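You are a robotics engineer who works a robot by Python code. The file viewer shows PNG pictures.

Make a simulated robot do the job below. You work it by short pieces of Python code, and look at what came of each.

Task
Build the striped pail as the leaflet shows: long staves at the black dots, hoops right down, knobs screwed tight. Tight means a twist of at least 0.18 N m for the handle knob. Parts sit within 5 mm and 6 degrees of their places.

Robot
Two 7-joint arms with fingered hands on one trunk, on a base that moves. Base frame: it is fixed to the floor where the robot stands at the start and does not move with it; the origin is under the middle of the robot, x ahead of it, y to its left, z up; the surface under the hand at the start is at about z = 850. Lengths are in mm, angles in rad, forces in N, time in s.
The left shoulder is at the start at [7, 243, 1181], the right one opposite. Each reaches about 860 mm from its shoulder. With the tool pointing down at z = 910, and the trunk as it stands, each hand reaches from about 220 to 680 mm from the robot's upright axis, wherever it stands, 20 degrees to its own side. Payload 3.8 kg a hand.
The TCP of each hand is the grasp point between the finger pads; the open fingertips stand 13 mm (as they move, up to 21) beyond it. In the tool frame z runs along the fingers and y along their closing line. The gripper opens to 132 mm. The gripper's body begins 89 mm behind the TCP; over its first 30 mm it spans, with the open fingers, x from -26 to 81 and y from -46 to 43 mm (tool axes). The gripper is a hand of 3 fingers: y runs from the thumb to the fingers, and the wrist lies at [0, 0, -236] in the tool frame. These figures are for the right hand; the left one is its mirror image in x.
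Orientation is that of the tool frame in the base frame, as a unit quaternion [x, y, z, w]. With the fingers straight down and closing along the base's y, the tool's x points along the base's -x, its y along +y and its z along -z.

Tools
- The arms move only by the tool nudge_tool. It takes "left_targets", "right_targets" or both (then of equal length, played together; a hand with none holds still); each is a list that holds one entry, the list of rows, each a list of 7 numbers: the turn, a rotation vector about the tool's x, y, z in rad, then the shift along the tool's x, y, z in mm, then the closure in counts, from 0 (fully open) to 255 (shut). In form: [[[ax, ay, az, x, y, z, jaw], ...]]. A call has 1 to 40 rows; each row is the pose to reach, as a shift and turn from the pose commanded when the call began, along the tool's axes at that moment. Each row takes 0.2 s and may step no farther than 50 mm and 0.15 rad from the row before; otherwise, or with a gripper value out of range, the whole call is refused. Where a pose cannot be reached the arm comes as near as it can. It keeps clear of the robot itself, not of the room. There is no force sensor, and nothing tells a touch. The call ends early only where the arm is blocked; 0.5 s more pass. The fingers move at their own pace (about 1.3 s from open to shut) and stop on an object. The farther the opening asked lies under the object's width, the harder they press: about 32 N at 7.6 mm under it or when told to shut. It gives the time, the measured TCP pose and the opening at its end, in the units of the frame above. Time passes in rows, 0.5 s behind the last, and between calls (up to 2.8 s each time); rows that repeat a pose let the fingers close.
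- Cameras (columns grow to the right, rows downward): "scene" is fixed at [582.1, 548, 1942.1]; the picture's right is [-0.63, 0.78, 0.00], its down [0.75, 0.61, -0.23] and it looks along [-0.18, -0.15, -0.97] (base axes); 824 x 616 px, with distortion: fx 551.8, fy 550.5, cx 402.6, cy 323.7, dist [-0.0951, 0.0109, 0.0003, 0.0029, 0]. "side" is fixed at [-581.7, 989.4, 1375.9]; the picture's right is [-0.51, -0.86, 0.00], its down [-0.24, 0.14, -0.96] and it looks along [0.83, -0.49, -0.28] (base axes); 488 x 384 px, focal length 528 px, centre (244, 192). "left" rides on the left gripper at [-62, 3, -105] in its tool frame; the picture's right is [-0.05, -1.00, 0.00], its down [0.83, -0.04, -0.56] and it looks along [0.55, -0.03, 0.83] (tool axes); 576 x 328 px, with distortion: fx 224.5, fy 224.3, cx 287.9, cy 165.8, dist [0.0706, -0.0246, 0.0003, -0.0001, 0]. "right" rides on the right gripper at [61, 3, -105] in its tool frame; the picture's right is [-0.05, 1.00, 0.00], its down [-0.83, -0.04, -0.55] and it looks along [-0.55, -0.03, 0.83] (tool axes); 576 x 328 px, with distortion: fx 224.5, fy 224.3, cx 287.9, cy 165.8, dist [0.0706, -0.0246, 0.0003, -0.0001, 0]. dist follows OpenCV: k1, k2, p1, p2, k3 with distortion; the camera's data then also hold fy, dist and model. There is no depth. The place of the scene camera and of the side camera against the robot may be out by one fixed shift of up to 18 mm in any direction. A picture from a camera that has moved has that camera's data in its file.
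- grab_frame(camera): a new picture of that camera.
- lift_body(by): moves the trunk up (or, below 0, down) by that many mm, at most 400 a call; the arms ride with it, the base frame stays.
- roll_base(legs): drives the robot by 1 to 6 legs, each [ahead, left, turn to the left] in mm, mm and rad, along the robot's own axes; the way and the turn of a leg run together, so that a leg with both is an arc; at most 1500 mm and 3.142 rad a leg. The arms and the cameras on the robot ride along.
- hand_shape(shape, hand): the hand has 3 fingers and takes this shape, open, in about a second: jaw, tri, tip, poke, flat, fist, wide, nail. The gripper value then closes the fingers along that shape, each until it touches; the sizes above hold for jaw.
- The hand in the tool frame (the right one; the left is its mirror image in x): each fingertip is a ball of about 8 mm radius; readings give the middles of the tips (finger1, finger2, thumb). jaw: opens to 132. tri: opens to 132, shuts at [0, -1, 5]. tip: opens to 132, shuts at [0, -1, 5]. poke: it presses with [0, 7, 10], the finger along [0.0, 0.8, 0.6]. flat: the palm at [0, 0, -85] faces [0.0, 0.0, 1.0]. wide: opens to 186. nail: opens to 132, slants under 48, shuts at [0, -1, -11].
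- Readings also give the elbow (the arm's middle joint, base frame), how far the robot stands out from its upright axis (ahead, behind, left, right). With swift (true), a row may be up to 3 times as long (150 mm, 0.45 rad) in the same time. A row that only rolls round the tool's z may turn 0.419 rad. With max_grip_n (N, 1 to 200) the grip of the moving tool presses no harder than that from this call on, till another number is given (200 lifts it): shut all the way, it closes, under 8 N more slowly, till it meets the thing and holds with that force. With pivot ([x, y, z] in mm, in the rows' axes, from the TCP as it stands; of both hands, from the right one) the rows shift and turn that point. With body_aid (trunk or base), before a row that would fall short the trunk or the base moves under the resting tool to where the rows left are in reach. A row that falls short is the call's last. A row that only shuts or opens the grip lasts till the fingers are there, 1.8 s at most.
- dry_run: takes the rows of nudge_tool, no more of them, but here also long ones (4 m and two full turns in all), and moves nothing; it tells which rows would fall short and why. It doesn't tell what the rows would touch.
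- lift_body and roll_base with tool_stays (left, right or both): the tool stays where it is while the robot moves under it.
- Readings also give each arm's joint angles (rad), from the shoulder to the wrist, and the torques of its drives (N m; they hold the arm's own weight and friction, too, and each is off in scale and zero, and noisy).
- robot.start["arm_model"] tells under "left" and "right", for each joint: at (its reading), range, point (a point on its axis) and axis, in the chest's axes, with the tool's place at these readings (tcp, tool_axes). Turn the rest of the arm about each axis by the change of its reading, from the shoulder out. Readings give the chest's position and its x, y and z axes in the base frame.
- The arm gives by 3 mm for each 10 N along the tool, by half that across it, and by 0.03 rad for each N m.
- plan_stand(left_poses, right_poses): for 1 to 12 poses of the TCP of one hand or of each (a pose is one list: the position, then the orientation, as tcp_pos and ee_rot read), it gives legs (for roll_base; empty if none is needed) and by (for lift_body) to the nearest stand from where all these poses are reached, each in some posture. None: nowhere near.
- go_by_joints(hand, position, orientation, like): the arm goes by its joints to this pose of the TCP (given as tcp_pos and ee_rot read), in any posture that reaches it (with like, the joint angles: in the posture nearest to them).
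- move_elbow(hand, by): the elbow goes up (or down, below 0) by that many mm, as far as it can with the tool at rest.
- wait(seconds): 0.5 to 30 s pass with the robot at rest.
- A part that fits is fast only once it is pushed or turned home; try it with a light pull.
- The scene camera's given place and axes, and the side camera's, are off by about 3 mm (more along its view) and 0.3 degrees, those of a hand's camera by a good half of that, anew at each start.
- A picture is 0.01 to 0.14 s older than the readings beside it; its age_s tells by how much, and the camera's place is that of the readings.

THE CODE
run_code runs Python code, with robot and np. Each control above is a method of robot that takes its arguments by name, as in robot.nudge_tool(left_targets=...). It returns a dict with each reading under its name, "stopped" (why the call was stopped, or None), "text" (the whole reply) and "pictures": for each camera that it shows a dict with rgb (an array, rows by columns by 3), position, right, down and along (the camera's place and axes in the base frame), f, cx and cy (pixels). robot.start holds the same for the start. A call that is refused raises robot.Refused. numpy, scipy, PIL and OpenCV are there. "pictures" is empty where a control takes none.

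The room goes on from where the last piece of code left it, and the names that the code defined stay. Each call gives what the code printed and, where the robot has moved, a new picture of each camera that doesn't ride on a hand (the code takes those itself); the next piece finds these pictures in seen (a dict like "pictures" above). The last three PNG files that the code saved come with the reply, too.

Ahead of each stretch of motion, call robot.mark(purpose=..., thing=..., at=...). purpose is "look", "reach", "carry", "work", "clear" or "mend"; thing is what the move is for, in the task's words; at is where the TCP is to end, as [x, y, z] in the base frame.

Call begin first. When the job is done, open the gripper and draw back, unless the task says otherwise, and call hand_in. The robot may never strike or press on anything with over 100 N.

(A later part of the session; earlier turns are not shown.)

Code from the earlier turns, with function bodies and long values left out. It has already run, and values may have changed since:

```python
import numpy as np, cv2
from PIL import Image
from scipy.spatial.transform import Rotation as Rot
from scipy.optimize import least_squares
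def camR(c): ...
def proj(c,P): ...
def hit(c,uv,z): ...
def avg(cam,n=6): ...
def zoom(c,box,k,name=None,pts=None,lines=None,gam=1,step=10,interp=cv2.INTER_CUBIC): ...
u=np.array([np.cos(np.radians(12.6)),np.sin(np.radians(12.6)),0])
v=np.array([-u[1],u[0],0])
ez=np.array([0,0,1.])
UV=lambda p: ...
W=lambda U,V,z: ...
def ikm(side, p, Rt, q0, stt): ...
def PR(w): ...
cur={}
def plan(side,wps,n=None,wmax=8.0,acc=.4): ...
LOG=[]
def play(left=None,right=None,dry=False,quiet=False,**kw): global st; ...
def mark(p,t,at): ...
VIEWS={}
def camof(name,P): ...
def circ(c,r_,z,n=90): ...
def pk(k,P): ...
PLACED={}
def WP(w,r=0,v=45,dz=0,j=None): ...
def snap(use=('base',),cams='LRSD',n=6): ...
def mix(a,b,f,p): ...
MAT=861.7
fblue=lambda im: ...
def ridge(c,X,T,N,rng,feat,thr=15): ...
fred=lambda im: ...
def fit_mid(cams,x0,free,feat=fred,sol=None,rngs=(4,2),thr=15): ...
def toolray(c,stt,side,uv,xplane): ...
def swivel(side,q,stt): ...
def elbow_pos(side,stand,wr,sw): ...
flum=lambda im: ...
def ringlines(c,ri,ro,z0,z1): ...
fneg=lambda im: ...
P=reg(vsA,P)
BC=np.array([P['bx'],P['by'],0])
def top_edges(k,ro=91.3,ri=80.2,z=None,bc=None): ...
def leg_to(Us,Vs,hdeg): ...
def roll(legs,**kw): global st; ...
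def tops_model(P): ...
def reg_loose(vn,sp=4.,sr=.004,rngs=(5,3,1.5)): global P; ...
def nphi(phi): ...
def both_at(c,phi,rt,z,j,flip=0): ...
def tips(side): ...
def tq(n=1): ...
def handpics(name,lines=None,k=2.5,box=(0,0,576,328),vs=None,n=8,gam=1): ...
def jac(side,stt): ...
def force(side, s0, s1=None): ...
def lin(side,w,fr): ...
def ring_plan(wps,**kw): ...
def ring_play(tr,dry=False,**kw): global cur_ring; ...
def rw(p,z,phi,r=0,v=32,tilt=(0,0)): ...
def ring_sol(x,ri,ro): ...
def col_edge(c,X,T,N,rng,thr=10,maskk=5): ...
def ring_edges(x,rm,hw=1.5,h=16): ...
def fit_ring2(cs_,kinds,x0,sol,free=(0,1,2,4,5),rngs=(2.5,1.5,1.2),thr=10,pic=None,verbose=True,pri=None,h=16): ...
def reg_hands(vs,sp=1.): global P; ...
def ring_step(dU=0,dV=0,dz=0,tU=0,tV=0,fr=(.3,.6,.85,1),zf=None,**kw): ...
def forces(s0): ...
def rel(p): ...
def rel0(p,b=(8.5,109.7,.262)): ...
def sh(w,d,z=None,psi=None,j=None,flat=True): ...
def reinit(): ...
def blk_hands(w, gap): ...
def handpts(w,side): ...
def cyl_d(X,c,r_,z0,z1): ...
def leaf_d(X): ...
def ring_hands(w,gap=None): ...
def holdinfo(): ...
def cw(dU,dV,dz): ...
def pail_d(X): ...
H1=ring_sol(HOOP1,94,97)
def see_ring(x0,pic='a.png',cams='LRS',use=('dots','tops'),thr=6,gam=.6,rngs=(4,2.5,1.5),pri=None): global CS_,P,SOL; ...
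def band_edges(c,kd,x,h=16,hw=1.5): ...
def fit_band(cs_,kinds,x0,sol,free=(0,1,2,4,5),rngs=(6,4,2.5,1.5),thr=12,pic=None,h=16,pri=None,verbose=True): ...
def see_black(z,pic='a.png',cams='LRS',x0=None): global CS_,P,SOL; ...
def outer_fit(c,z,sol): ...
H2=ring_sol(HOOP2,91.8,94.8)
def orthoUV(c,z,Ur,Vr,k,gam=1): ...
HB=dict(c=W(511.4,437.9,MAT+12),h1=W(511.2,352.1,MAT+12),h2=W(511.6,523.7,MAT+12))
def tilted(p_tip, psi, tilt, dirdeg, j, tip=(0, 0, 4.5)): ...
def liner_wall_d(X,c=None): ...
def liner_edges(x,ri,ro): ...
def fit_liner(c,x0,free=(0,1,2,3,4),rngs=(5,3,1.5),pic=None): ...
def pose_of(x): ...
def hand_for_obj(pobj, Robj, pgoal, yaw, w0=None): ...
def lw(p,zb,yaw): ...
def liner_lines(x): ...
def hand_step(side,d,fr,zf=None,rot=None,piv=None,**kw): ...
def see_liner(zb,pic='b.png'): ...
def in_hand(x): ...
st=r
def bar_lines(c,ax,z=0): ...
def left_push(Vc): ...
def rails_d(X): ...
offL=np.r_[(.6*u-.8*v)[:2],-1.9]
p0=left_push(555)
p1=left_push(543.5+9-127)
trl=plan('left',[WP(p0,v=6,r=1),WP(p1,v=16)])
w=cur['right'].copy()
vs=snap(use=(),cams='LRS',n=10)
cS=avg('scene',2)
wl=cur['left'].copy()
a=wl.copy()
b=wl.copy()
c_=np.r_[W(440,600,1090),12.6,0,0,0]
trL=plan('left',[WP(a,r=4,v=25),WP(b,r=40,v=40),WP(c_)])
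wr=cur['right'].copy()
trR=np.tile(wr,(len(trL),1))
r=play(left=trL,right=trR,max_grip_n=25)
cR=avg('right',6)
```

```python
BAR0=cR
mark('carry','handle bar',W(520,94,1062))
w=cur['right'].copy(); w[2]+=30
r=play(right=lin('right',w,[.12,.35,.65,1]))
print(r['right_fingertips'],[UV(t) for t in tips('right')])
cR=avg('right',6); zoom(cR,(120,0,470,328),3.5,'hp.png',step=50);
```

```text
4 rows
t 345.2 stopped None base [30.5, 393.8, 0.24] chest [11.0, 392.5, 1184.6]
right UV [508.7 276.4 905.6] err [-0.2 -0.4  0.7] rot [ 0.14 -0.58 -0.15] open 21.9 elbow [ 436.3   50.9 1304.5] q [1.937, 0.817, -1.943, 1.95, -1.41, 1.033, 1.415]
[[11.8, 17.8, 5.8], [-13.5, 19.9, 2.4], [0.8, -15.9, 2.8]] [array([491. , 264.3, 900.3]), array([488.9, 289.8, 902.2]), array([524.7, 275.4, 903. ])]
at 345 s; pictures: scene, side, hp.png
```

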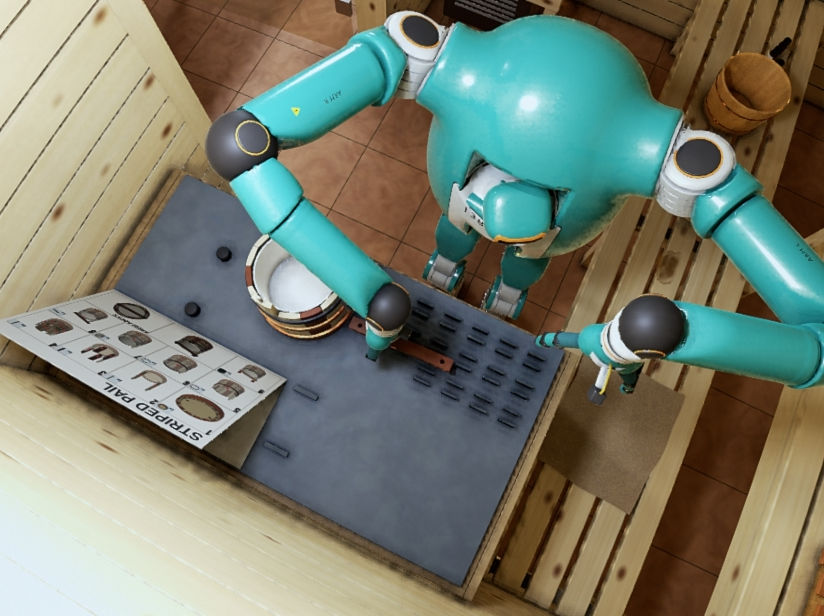

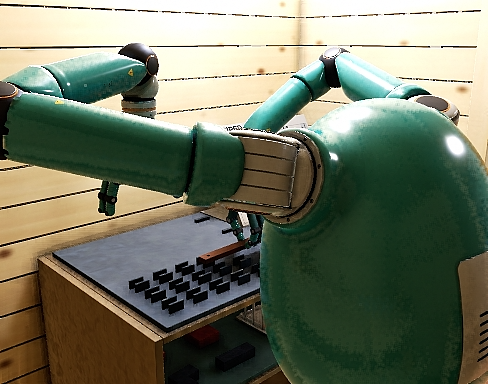

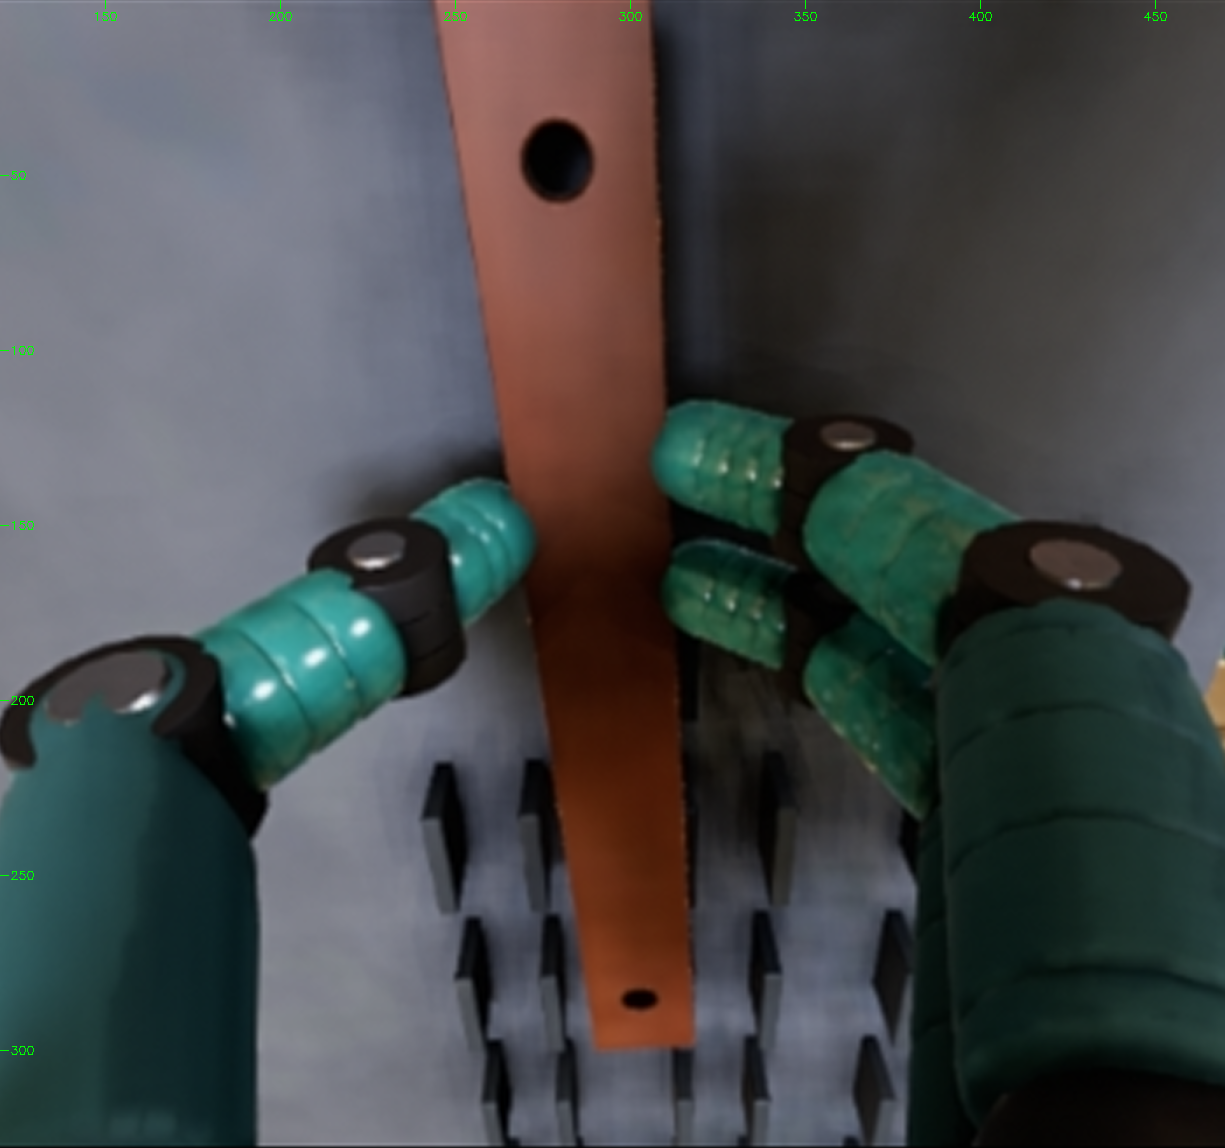

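```python
print({k:round(float(x),4) for k,x in P.items() if k[0]=='c'})
def camRh(c):
    nm='Rtmp'; VIEWS[nm]=dict(kind='R',c=c); out=camof(nm,P); del VIEWS[nm]; return out
def bar_model(L=210,Wd=24,hs=171.7,hr=4):
    X=[];T=[];N=[];K=[]
    for s in(-1,1):
        for x in np.arange(-L/2+3,L/2-2,3.): X.append((x,s*Wd/2,0));T.append((1,0,0));N.append((0,s,0));K.append(0)
        for y in np.arange(-9,9.1,2): X.append((s*L/2,y,0));T.append((0,1,0));N.append((s,0,0));K.append(1)
        for a in np.linspace(0,2*np.pi,24,endpoint=False): X.append((s*hs/2+hr*np.cos(a),hr*np.sin(a),0));T.append((-np.sin(a),np.cos(a),0));N.append((-np.cos(a),-np.sin(a),0));K.append(2 if s>0 else 3)
    return np.array(X,float),np.array(T,float),np.array(N,float),np.array(K)
def fit_bar(cs,p0,R0,rngs=(6,3,2,1.2),dims=(210,24,171.7,4),freed=False,verbose=True,rollsd=2.):
    x=np.r_[np.zeros(6),np.zeros(4)]
    def pose(x): return p0+x[:3],R0*Rot.from_rotvec(np.radians(x[3:6]))
    for rg in rngs:
        p,Rb=pose(x); X,T,N,K=bar_model(*dims); X=mod(x,dims)
        obs=[col_edge(c,p+Rb.apply(X),Rb.apply(T),Rb.apply(N),rg if c['rgb'].shape[1]==576 else min(rg,2),thr=5) for c in cs]
        def f(x):
            p,Rb=pose(x); Xw=p+Rb.apply(mod(x,dims))
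            return np.r_[np.concatenate([((proj(c,Xw)-q)*nv).sum(1)[ok]*(1 if c['rgb'].shape[1]==576 else .4) for c,(ok,q,nv) in zip(cs,obs)]),x[3]/rollsd*.5,x[6:]*(.05 if freed else 50)]
        o=least_squares(f,x,loss='soft_l1',f_scale=.3); x=o.x
    p,Rb=pose(x)
    if verbose: print('n',[int(ob[0].sum()) for ob in obs],'med res',np.median(np.abs(o.fun)).round(2),'dims',(np.array(dims)+x[6:]).round(2))
    return p,Rb
_X,_T,_N,_K=bar_model()
def mod(x,dims):
    X=bar_model(*dims)[0].copy()
    X[_K==0,1]+=np.sign(X[_K==0,1])*x[7]/2; X[_K==1,0]+=np.sign(X[_K==1,0])*x[6]/2
    h=_K>=2; X[h,0]+=np.sign(X[h,0])*x[8]/2; X[h]+=-_N[h]*x[9]
    return X
def bar_ln(p,Rb,dims=(210,24,171.7,4),th=12):
    L,Wd,hs,hr=dims; out=[]
    for z in(0,-th): out.append(p+Rb.apply([(a*L/2,b*Wd/2,z) for a,b in((-1,-1),(1,-1),(1,1),(-1,1),(-1,-1))]))
    a=np.linspace(0,2*np.pi,30)
    out=[np.concatenate([np.linspace(l[i],l[i+1],12) for i in range(4)]) for l in out]
    return out+[p+Rb.apply(np.c_[s*hs/2+hr*np.cos(a),hr*np.sin(a),np.full(30,z)]) for s in(-1,1) for z in(0,-th)]
def rep_bar(p,Rb):
    ax=Rb.apply([1,0,0]); ay=Rb.apply([0,1,0])
    print('bar top centre',UV(p),'dir',round(np.degrees(np.arctan2(ax@v,ax@u)),2),'pitch',round(np.degrees(np.arcsin(ax[2])),2),'roll',round(np.degrees(np.arcsin(ay[2])),2),'holes(bottom)',[UV(p+Rb.apply([s*85.85,0,-12])) for s in(1,-1)])
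    Rh=Rot.from_quat(st['right_ee_rot']); print(' in tool',Rh.inv().apply(p-np.array(st['right_tcp_pos'])).round(2),Rh.inv().apply(ax).round(4),Rh.inv().apply(ay).round(4))
# bar x axis = tool +x (towards the camera)
c0=camRh(BAR0); c1=camRh(cR)
h1=hit(c0,np.array([282.5,45.5]),MAT+12); h2=hit(c0,np.array([301.5,287.]),MAT+12); print(UV(h1),UV(h2),np.linalg.norm(h1-h2))
ax=(h1-h2)/np.linalg.norm(h1-h2); R0=Rot.from_matrix(np.c_[ax,np.cross(ez,ax),ez])
pb0,Rb0=fit_bar([c0],(h1+h2)/2,R0); rep_bar(pb0,Rb0)
pb0_,Rb0_=fit_bar([c0],pb0,Rb0,freed=True); rep_bar(pb0_,Rb0_)
pb,Rb=fit_bar([c1],pb0+ez*30-u*1,Rb0,rngs=(8,5,3,2,1.2)); rep_bar(pb,Rb)
zoom(c1,(120,0,470,328),3.5,'hp.png',step=50,lines=[bar_ln(pb,Rb)[i] for i in(0,2,4)]);
```

```text
{'cS0': -0.9002, 'cS1': -0.5785, 'cS2': -9.8319, 'cS3': 0.0011, 'cS4': -0.0039, 'cS5': -0.0077, 'cD0': -3.2977, 'cD1': 0.6534, 'cD2': -5.2349, 'cD3': -0.0008, 'cD4': 0.0017, 'cD5': 0.0022, 'cL0': 0.5277, 'cL1': 1.6439, 'cL2': -0.9271, 'cL3': -0.0017, 'cL4': -0.0003, 'cL5': -0.0007, 'cR0': 1.5707, 'cR1': -0.3264, 'cR2': 1.3804, 'cR3': -0.0001, 'cR4': -0.0027, 'cR5': 0.0005}
[507.4 226.6 873.7] [504.1 400.6 873.7] 174.02245392459338
n [163] med res 0.15 dims [210.   24.  171.7   4. ]
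bar top centre [505.7 312.1 874.9] dir -88.9 pitch -0.52 roll 1.61 holes(bottom) [array([507.7, 226.3, 862.2]), array([504.4, 398. , 863.7])]
 in tool [-37.47   3.44  28.4 ] [ 0.997 -0.022  0.07 ] [-0.021 -1.    -0.019]
n [167] med res 0.2 dims [209.84  24.09 171.86   4.43]
bar top centre [505.7 312.7 874.6] dir -88.89 pitch -0.47 roll 2.19 holes(bottom) [array([507.8, 227. , 861.9]), array([504.5, 398.6, 863.3])]
 in tool [-38.14   3.47  28.67] [ 0.997 -0.022  0.069] [-0.02  -0.999 -0.029]
n [166] med res 0.19 dims [210.   24.  171.7   4. ]
bar top centre [506.6 313.2 904.1] dir -88.0 pitch 0.48 roll -0.04 holes(bottom) [array([509.6, 227.3, 892.8]), array([503.6, 398.9, 891.4])]
 in tool [-36.85   2.22  -0.75] [ 0.998 -0.038  0.053] [-0.038 -0.999  0.009]
at 345 s; pictures: hp.png
```

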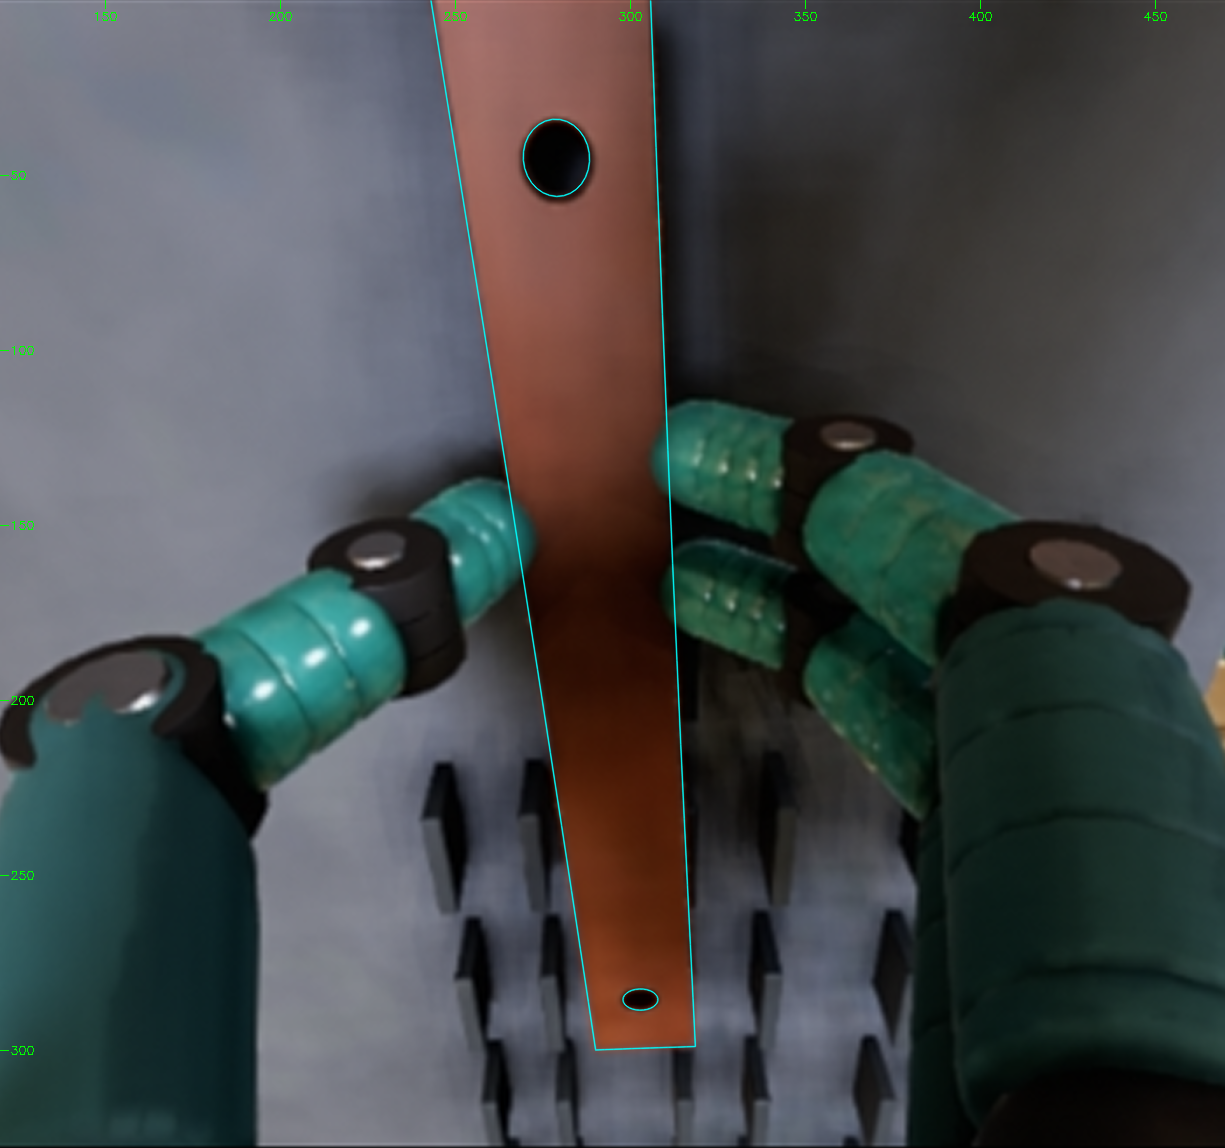

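```python
ST={}
for k in(0,7):
    c_,n_,_=pk(k,P); ST[k]=c_+n_*5.3; print(k,UV(ST[k]),UV(c_),UV(n_*10))
print(np.linalg.norm((ST[0]-ST[7])[:2]))
dS=ST[0]-ST[7]; dirS=np.degrees(np.arctan2(dS@v,dS@u)); mid=(ST[0]+ST[7])/2; print(dirS,UV(mid))
axb=Rb.apply([1,0,0]); dirB=np.degrees(np.arctan2(axb@v,axb@u))
Rlev=Rot.from_euler('z',12.6+dirB,degrees=True); Robj=Rb*Rlev.inv(); print(np.degrees(Robj.as_rotvec()))
# use commanded-minus-measured offset
off=cur['right'][:3]-np.array(st['right_tcp_pos'])
wg=hand_for_obj(pb+off,Robj,np.r_[mid[:2],1108],dirS-dirB); print(UV(wg[:3]),wg[3:])
w0=cur['right'].copy()
a=w0.copy(); a[:3]+=v*10; a[2]=1010
b=mix(w0,wg,.12,np.r_[(w0[:3]+v*4)[:2],1125])
c_=mix(w0,wg,.85,np.r_[(wg[:3]+v*25)[:2],1122])
tr=plan('right',[WP(a,r=30,v=35),WP(b,r=45,v=35),WP(c_,r=20,v=35),WP(wg,v=18)],wmax=7)
print(len(tr),play(right=tr,dry=True))
Rh0=PR(w0); pin=Rh0.inv().apply(pb+off-w0[:3]); Rin=Rh0.inv()*Rb
BP=np.array([(x,y,z) for x in np.linspace(-105,105,22) for y in(-12,12) for z in(0,-12)])
q=np.array(st['right_joint angles'])
for w in tr:
    X=w[:3]+PR(w).apply(pin+Rin.apply(BP)); H,rr=handpts(w,'right')
    q,e,el=ikm('right',w[:3],PR(w),q,st)
    print(UV(w[:3]),w[3].round(0),'bar',pail_d(X).min().round(0),'hand',(pail_d(H)-rr).min().round(0),(leaf_d(H)-rr).min().round(0),UV(el),q.round(2))
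```

```text
0 [572.5  89.8 893.7] [567.2  90.2 893.7] [10.  -0.8  0. ]
7 [402.  103.1 893.7] [407.3 102.7 893.7] [-10.    0.8   0. ]
171.00000000000009
-4.460680004065703 [487.2  96.5 893.7]
[-0.47  -0.085 -0.   ]
[ 524.1   94.4 1109.2] [186.134   0.343  -3.004 255.   ]
19 every row is in reach
right fingertips at the last pose, as now bent (base frame): [[505.0, 190.0, 1105.0], [481.0, 186.0, 1106.0], [489.0, 223.0, 1106.0]]
[509.  277.4 911.7] 103.0 bar 19.0 hand 13.0 178.0 [ 438.1   20.  1250.1] [ 1.71  0.87 -1.65  1.95 -1.53  1.27  1.42]
[509.  279.3 932.1] 103.0 bar 21.0 hand 26.0 184.0 [ 435.5   21.  1266.1] [ 1.76  0.88 -1.65  1.96 -1.47  1.28  1.41]
[509.  282.4 964.6] 103.0 bar 24.0 hand 53.0 195.0 [ 430.    23.  1290.9] [ 1.85  0.9  -1.65  1.96 -1.39  1.3   1.4 ]
[509.  285.3 999.1] 103.0 bar 27.0 hand 72.0 206.0 [ 422.3   25.  1315.7] [ 1.93  0.92 -1.65  1.95 -1.3   1.33  1.36]
[ 509.   285.5 1033.6] 105.0 bar 29.0 hand 77.0 217.0 [ 412.3   25.  1338.4] [ 2.01  0.94 -1.65  1.93 -1.22  1.36  1.3 ]
[ 509.   283.7 1068.2] 108.0 bar 51.0 hand 89.0 228.0 [ 400.8   23.7 1359. ] [ 2.09  0.97 -1.65  1.91 -1.14  1.4   1.2 ]
[ 509.3  278.3 1102. ] 112.0 bar 81.0 hand 107.0 237.0 [ 387.9   20.1 1376.7] [ 2.16  1.   -1.65  1.88 -1.08  1.44  1.08]
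[ 510.7  263.1 1118.6] 119.0 bar 95.0 hand 112.0 237.0 [ 376.8    7.8 1382.8] [ 2.18  1.04 -1.66  1.88 -1.06  1.47  0.92]
[ 512.3  245.8 1123.7] 126.0 bar 93.0 hand 109.0 234.0 [ 368.2   -6.4 1382.2] [ 2.19  1.1  -1.66  1.89 -1.06  1.48  0.76]
[ 514.   227.6 1124. ] 133.0 bar 78.0 hand 104.0 229.0 [ 360.1  -21.1 1378.8] [ 2.18  1.15 -1.66  1.91 -1.07  1.49  0.61]
[ 515.7  209.3 1123.7] 140.0 bar 64.0 hand 101.0 225.0 [ 351.7  -35.3 1374.7] [ 2.17  1.2  -1.67  1.92 -1.08  1.49  0.45]
[ 517.4  191.1 1123.3] 147.0 bar 49.0 hand 93.0 222.0 [ 342.9  -48.6 1370.3] [ 2.15  1.25 -1.67  1.93 -1.1   1.5   0.3 ]
[ 519.1  172.8 1123. ] 153.0 bar 37.0 hand 79.0 220.0 [ 333.7  -61.1 1365.8] [ 2.14  1.3  -1.67  1.94 -1.11  1.51  0.14]
[ 520.8  154.5 1122.7] 160.0 bar 27.0 hand 64.0 219.0 [ 324.2  -72.7 1361. ] [ 2.13  1.35 -1.67  1.94 -1.12  1.52 -0.03]
[ 522.5  136.3 1122.3] 167.0 bar 23.0 hand 52.0 219.0 [ 314.7  -83.4 1356.1] [ 2.12  1.39 -1.67  1.94 -1.14  1.52 -0.19]
[ 523.6  119.5 1119.7] 174.0 bar 20.0 hand 41.0 215.0 [ 306.   -93.1 1350.5] [ 2.1   1.44 -1.66  1.94 -1.15  1.53 -0.35]
[ 524.1  105.4 1114.7] 181.0 bar 16.0 hand 34.0 211.0 [ 298.5 -101.3 1344.5] [ 2.07  1.47 -1.66  1.94 -1.17  1.52 -0.5 ]
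[ 524.1   97.1 1110.6] 185.0 bar 12.0 hand 31.0 208.0 [ 294.1 -106.2 1340.5] [ 2.05  1.49 -1.65  1.95 -1.18  1.52 -0.59]
[ 524.1   94.4 1109.2] 186.0 bar 13.0 hand 30.0 207.0 [ 292.6 -107.8 1339.2] [ 2.04  1.5  -1.65  1.95 -1.19  1.52 -0.62]
at 345 s; pictures: scene, side
```

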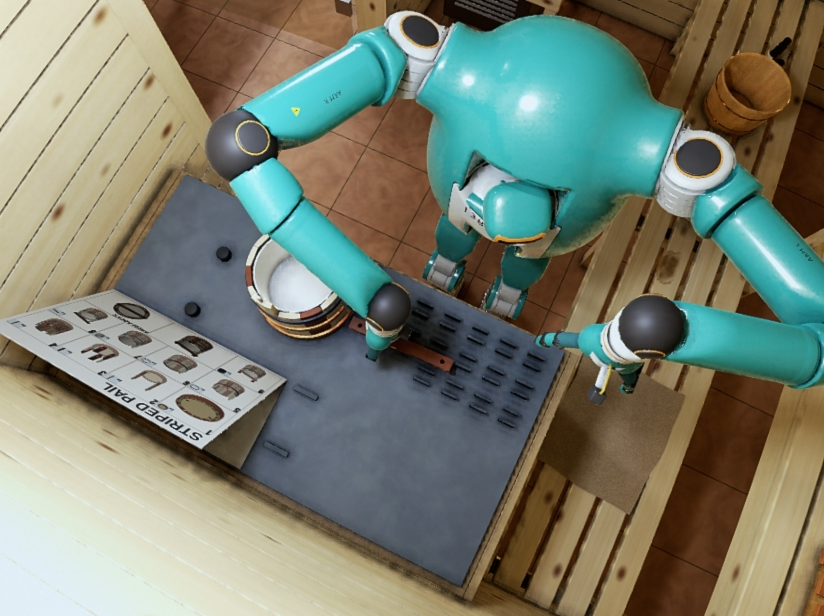

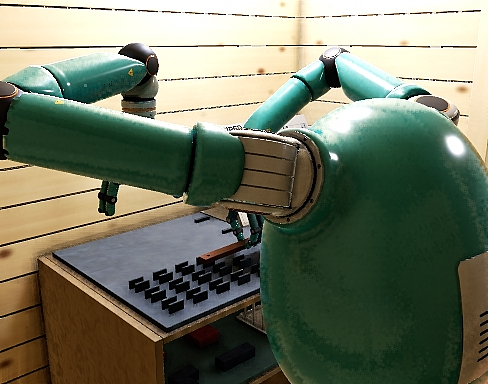

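```python
wn=wg.copy(); wn[:3]+=nphi(dirS+90)*22; wn[2]+=2
b=mix(w0,wn,.15,np.r_[(w0[:3]+v*4)[:2],1122])
c_=mix(w0,wn,.9,np.r_[(wn[:3]+v*22)[:2],1120])
tr=plan('right',[WP(a,r=30,v=35),WP(b,r=45,v=35),WP(c_,r=15,v=35),WP(wn,v=18)],wmax=7)
r=play(right=tr)
vs=snap(('tops',),'RS',8); cR=VIEWS[vs[0]]['c']; print(vs)
c1=camRh(cR); Rh=Rot.from_quat(st['right_ee_rot']); ph=np.array(st['right_tcp_pos'])
Rh0m=Rot.from_quat(LOG[-2][2]['right_ee_rot']); pin=Rh0m.inv().apply(pb-np.array(LOG[-2][2]['right_tcp_pos'])); Rin=Rh0m.inv()*Rb
DIM=(210,24,171.7,4.4)
pb,Rb=fit_bar([c1],ph+Rh.apply(pin),Rh*Rin,rngs=(5,3,2,1.2),dims=DIM); rep_bar(pb,Rb)
SL=[circ(ST[k],3,z,20) for k in(0,7) for z in(1060,1085)]
zoom(c1,(80,0,520,328),3.5,'hp.png',step=50,lines=[bar_ln(pb,Rb,DIM)[i] for i in(0,2,4)]+SL);
```

```text
19 rows
t 349.3 stopped None base [30.5, 393.8, 0.24] chest [12.0, 393.3, 1182.9]
right UV [ 524.5  115.9 1110.3] err [-1.2 -0.8 -0.9] rot [-0.04 -0.54  0.06] open 21.6 elbow [ 307.6  -99.6 1338. ] q [2.026, 1.457, -1.595, 1.967, -1.19, 1.522, -0.55]
['R118', 'S118']
n [166] med res 0.3 dims [210.   24.  171.7   4.4]
bar top centre [ 488.3  116.5 1107.1] dir -4.11 pitch 0.51 roll 0.06 holes(bottom) [array([ 574.1,  110.4, 1095.9]), array([ 402.8,  122.7, 1094.3])]
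 in tool [-36.16   3.4    0.96] [ 0.998 -0.04   0.053] [-0.04  -0.999 -0.005]
at 349 s; pictures: scene, side, hp.png
```

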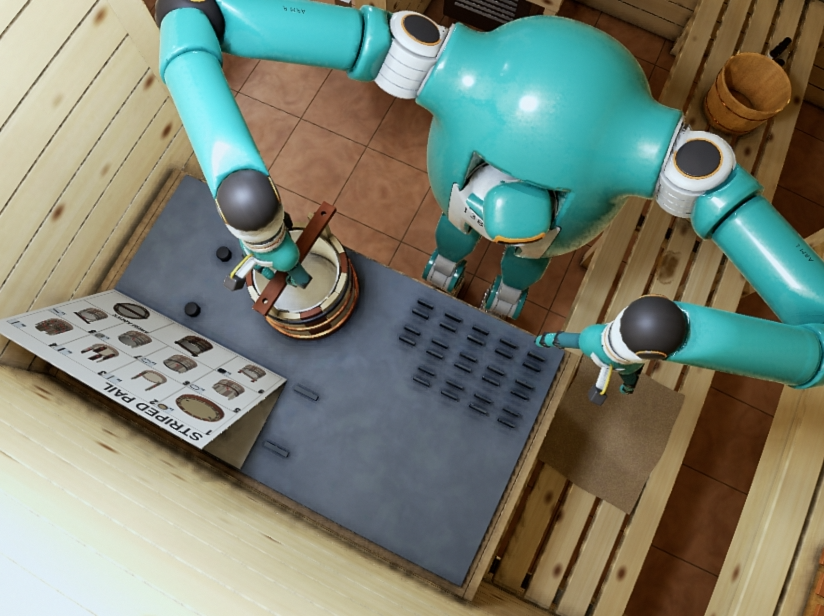

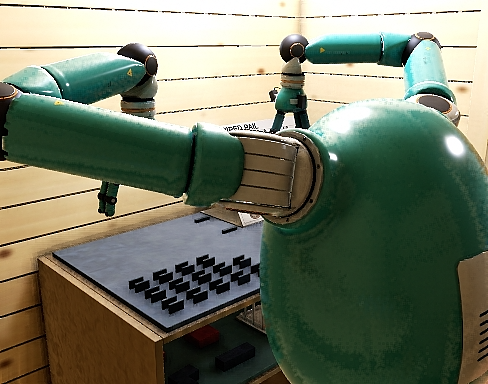

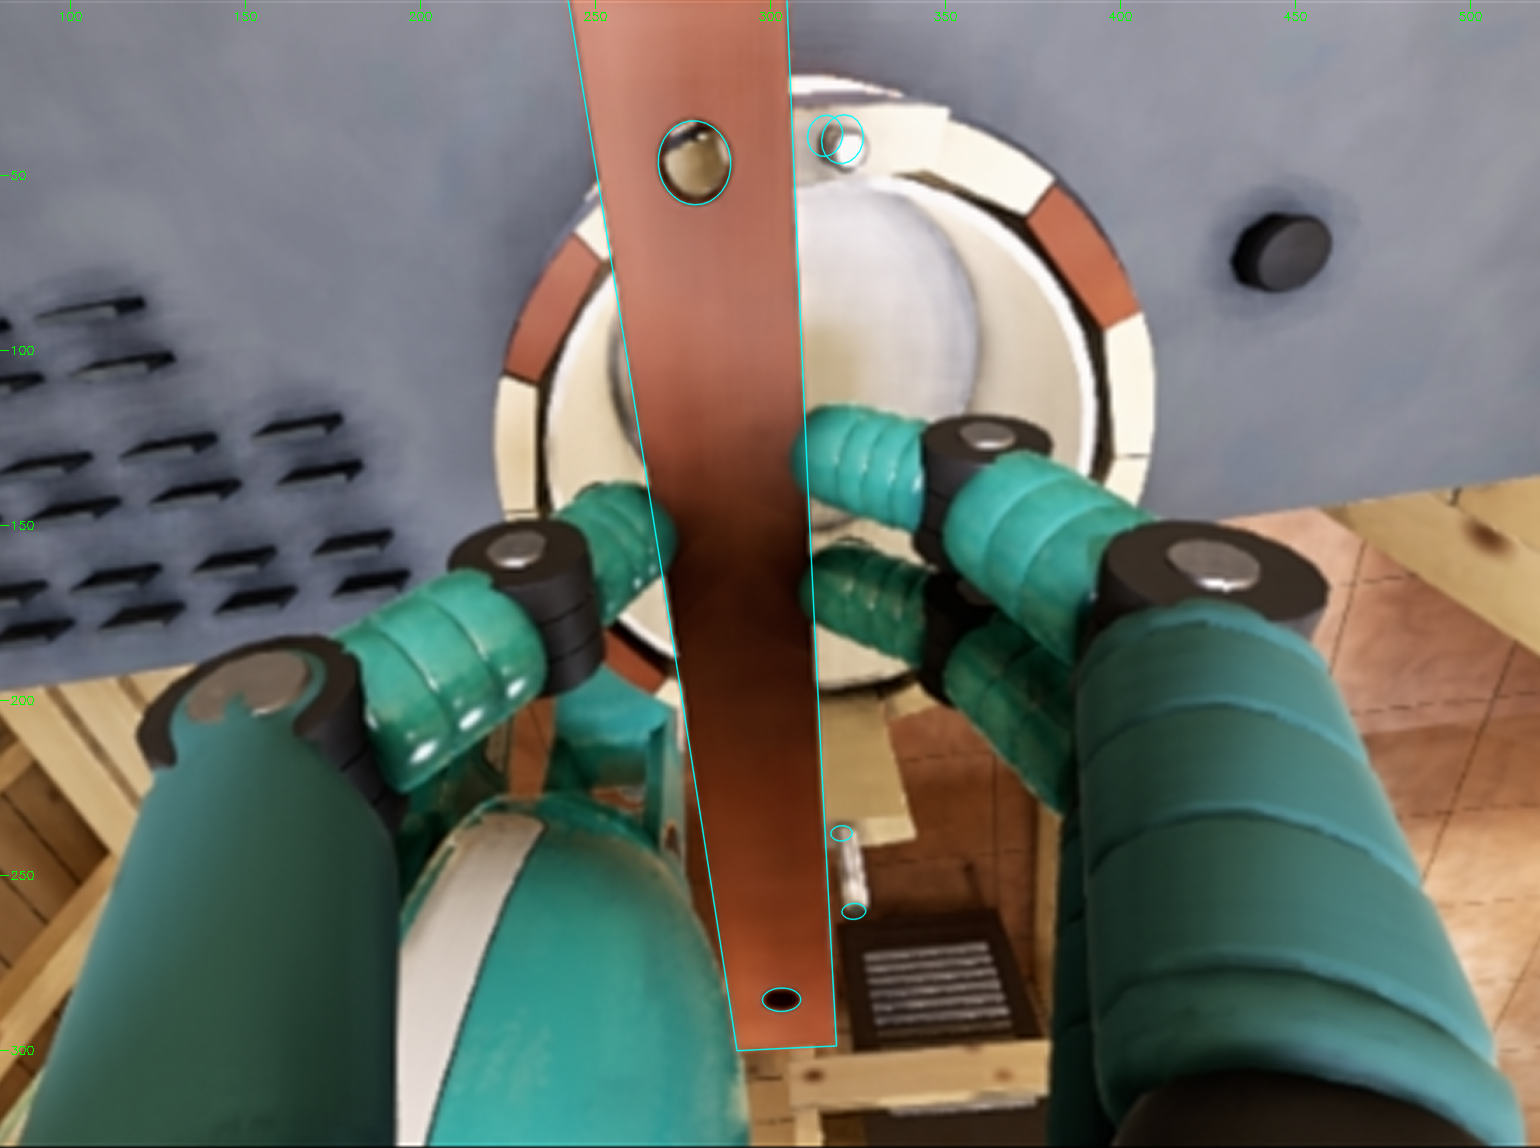

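```python
i1=zoom(c1,(300,15,360,65),12,step=5,gam=1.8); i2=zoom(c1,(300,220,360,270),12,step=5,gam=1)
cS=camof(vs[1],P)
i3=zoom(cS,(240,270,300,320),12,step=5,pts=[np.r_[ST[0][:2],z] for z in(1060,1085)]); i4=zoom(cS,(285,195,345,245),12,step=5,pts=[np.r_[ST[7][:2],z] for z in(1060,1085)])
Image.fromarray(np.vstack([np.hstack([i1,i2]),np.hstack([i3,i4])])).save('z.png')
```

```text
at 349 s; pictures: z.png
```

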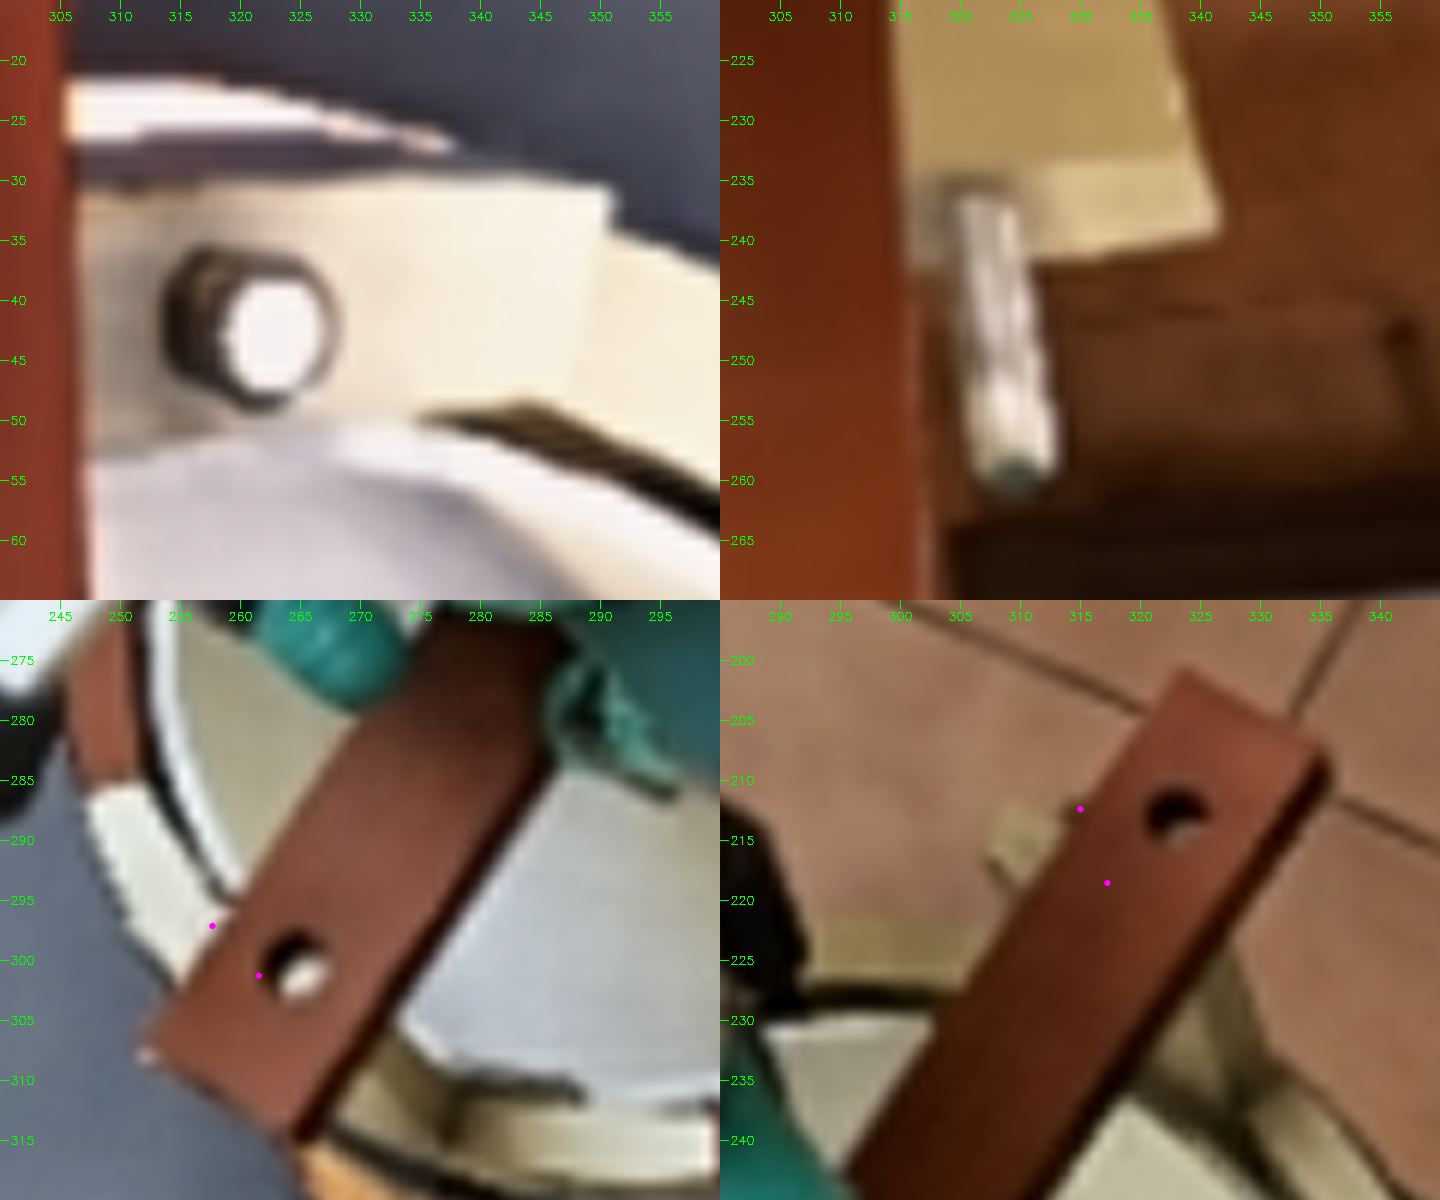

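```python
SOL=list(PLACED.values())+H1+H2
reg_hands([vs[0]],sp=1.5)
c2=camof(vs[0],P)
pb2,Rb2=fit_bar([c2],pb+(c2['position']-c1['position']),Rb,rngs=(3,2,1.2),dims=DIM); rep_bar(pb2,Rb2)
for nm,cc in(('raw',c1),('reg',c2)):
    print(nm)
    for k,top,base in((0,(322.8,42.4),(318.2,41.2)),(7,(324.5,259.4),(322.0,237.6))):
        b_=hit(cc,np.array(base),1060.); print(k,'base',UV(b_),'top',[UV(hit(cc,np.array(top),z)) for z in(1082.,1084.,1086.)])
pb3,Rb3=fit_bar([c2,cS],pb2,Rb2,rngs=(2,1.2),dims=DIM); rep_bar(pb3,Rb3)
for uv_ in((264.6,300.3),(323.0,213.3)): print(UV(hit(cS,np.array(uv_),pb2[2])))
ln=[]
zoom(c2,(200,0,420,328),4.5,'hp.png',step=50,lines=[bar_ln(pb2,Rb2,DIM)[i] for i in(0,2,4)]+SL+[circ(BC,80.2/np.cos(np.pi/14),1010.,15)]);
```

```text
R118 [1.1, 1.0, 1.6, 0.2, -1.3, -0.2] 
n [166] med res 0.31 dims [210.   24.  171.7   4.4]
bar top centre [ 489.8  117.3 1108.6] dir -4.12 pitch 0.59 roll 0.32 holes(bottom) [array([ 575.5,  111.2, 1097.5]), array([ 404.3,  123.5, 1095.8])]
 in tool [-34.69   2.48  -0.48] [ 0.998 -0.04   0.052] [-0.04  -0.999 -0.009]
raw
0 base [ 571.    88.4 1060. ] top [array([ 571. ,   88.4, 1082. ]), array([ 571.1,   88.7, 1084. ]), array([ 571.2,   88.9, 1086. ])]
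7 base [ 402.2  101.4 1060. ] top [array([ 399.1,  102.4, 1082. ]), array([ 401.7,  102.4, 1084. ]), array([ 404.4,  102.4, 1086. ])]
reg
0 base [ 572.4   89.  1060. ] top [array([ 572.4,   89. , 1082. ]), array([ 572.5,   89.2, 1084. ]), array([ 572.6,   89.5, 1086. ])]
7 base [ 402.2  102.2 1060. ] top [array([ 398.8,  103.1, 1082. ]), array([ 401.4,  103.2, 1084. ]), array([ 404. ,  103.2, 1086. ])]
n [166, 159] med res 0.16 dims [210.   24.  171.7   4.4]
bar top centre [ 489.8  117.3 1108.5] dir -4.11 pitch 0.5 roll 0.97 holes(bottom) [array([ 575.5,  111.3, 1097.2]), array([ 404.3,  123.6, 1095.7])]
 in tool [-34.71   2.47  -0.3 ] [ 0.998 -0.04   0.053] [-0.039 -0.999 -0.021]
[ 575.3  111.2 1108.6]
[ 405.7  124.2 1108.6]
at 349 s; pictures: hp.png
```

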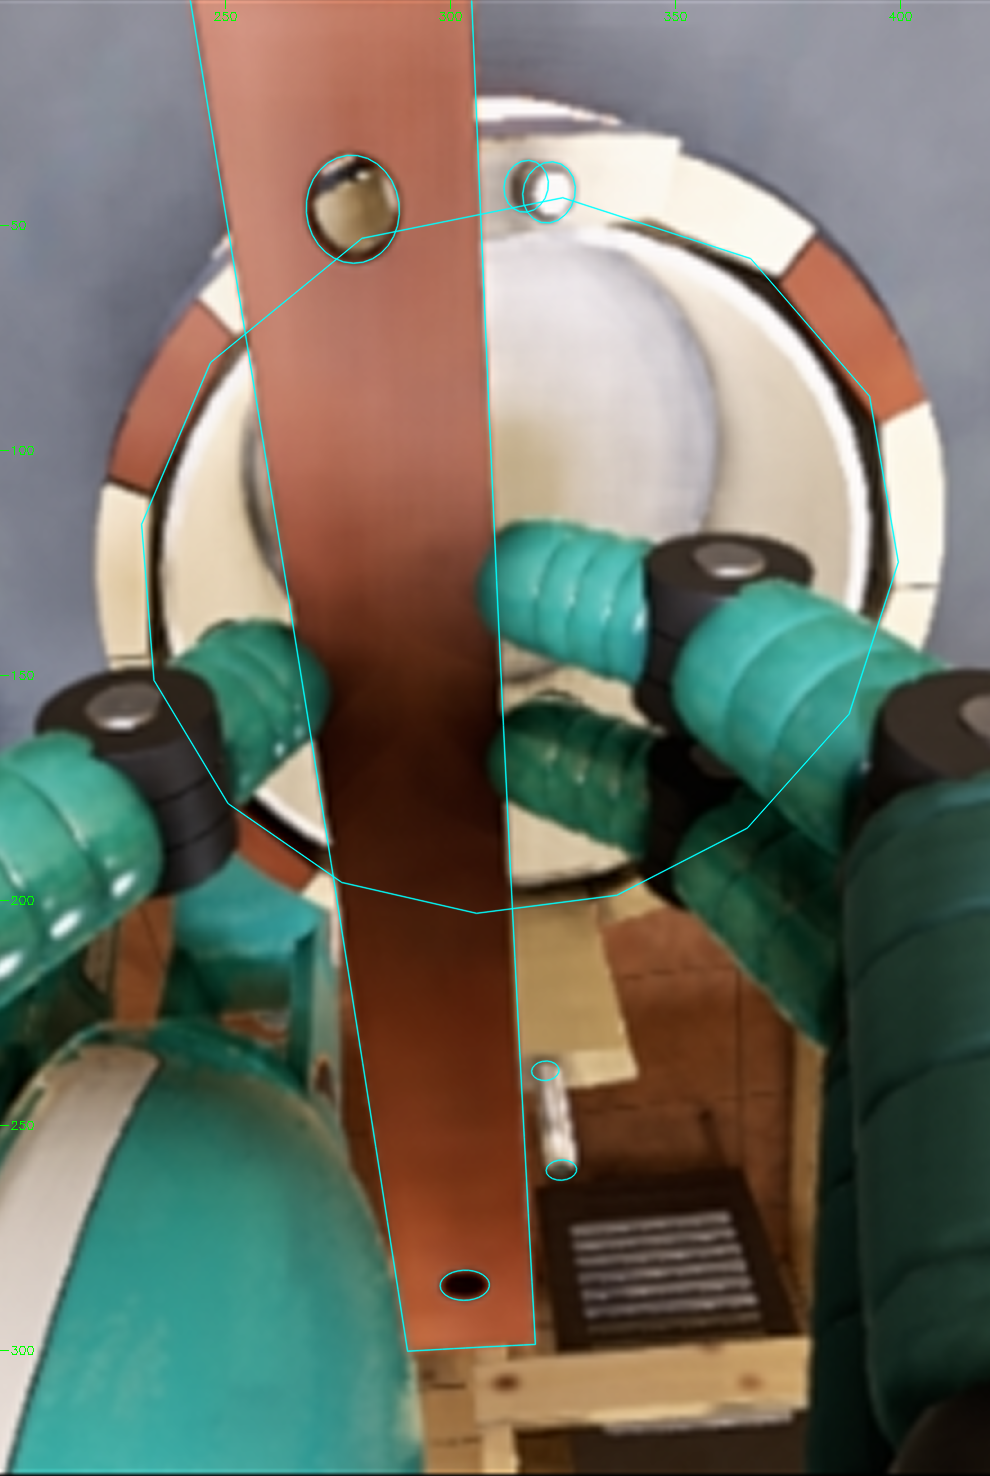

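```python
S0=W(572.5,89.3,1084.3); S7=W(401.9,103.1,1084.3); SM=(S0+S7)/2; dirS=np.degrees(np.arctan2((S0-S7)@v,(S0-S7)@u))
def bar_step(pbar,Rbar,zbot,fr,zf=None,roll=True,**kw):
    ax=Rbar.apply([1,0,0]); dB=np.degrees(np.arctan2(ax@v,ax@u))
    Rgoal=Rot.from_euler('z',12.6+dirS,degrees=True); rv=np.degrees((Rgoal*Rbar.inv()).as_rotvec())
    if not roll: rv-=ax*(rv@ax)
    pc=pbar+Rbar.apply([0,0,-12]); d=np.r_[SM[:2],zbot]-pc
    print('shift',UV(d),'rot',UV(rv))
    return hand_step('right',d,fr,zf=zf,rot=rv,piv=pc,**kw)
def see_bar(name='hp.png',box=(200,0,420,328),k=4.5):
    global vs,c2,cS,pb,Rb,pin,Rin
    vs=snap(('tops',),'RS',8); reg_hands([vs[0]],sp=1.5); c2=camof(vs[0],P); cS=camof(vs[1],P)
    Rc=Rot.from_matrix(camR(c2).T)
    pb,Rb=fit_bar([c2,cS],c2['position']+Rc.apply(pin),Rc*Rin,rngs=(3,2,1.2),dims=DIM); rep_bar(pb,Rb)
    pin=Rc.inv().apply(pb-c2['position']); Rin=Rc.inv()*Rb
    SL=[circ(s,3,z,20) for s in(S0,S7) for z in(1060,1084.3)]
    zoom(c2,box,k,name,step=50,lines=[bar_ln(pb,Rb,DIM)[i] for i in(0,2,4)]+SL)
Rc=Rot.from_matrix(camR(c2).T); pin=Rc.inv().apply(pb3-c2['position']); Rin=Rc.inv()*Rb3
r=bar_step(pb3+u*.2,Rb3,1087.5,[.2,.55,.85,1,1],zf=[.05,.25,.55,.85,1],roll=False)
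see_bar()
i1=zoom(c2,(250,15,310,75),12,step=5,gam=1.2,lines=[bar_ln(pb,Rb,DIM)[5]]); i2=zoom(c2,(270,235,330,295),12,step=5,gam=1)
i3=zoom(cS,(230,265,290,325),12,step=5,pts=[S0]); i4=zoom(cS,(285,185,345,245),12,step=5,pts=[S7])
Image.fromarray(np.vstack([np.hstack([i1,i2]),np.hstack([i3,i4])])).save('z.png')
```

```text
shift [ -2.9 -21.3  -9. ] rot [ 0.   0.5 -0.5]
5 rows
t 350.4 stopped None base [30.5, 393.8, 0.24] chest [11.8, 393.1, 1182.9]
right UV [ 522.9   94.7 1102.3] err [-0.1 -0.1  0.4] rot [ 0.24 -0.34 -0.23] open 21.6 elbow [ 294.3 -110.7 1332.3] q [1.997, 1.508, -1.6, 1.963, -1.199, 1.522, -0.595]
R119 [1.3, 0.8, 0.8, -0.3, -1.2, -0.2] 
n [174, 159] med res 0.12 dims [210.   24.  171.7   4.4]
bar top centre [ 488.3   95.8 1100.7] dir -4.85 pitch -0.21 roll 1.65 holes(bottom) [array([ 573.8,   88.9, 1088.4]), array([ 402.7,  103.5, 1089. ])]
 in tool [-34.5    3.23  -0.12] [ 0.998 -0.041  0.054] [-0.04  -0.999 -0.027]
at 350 s; pictures: scene, side, hp.png, z.png
```

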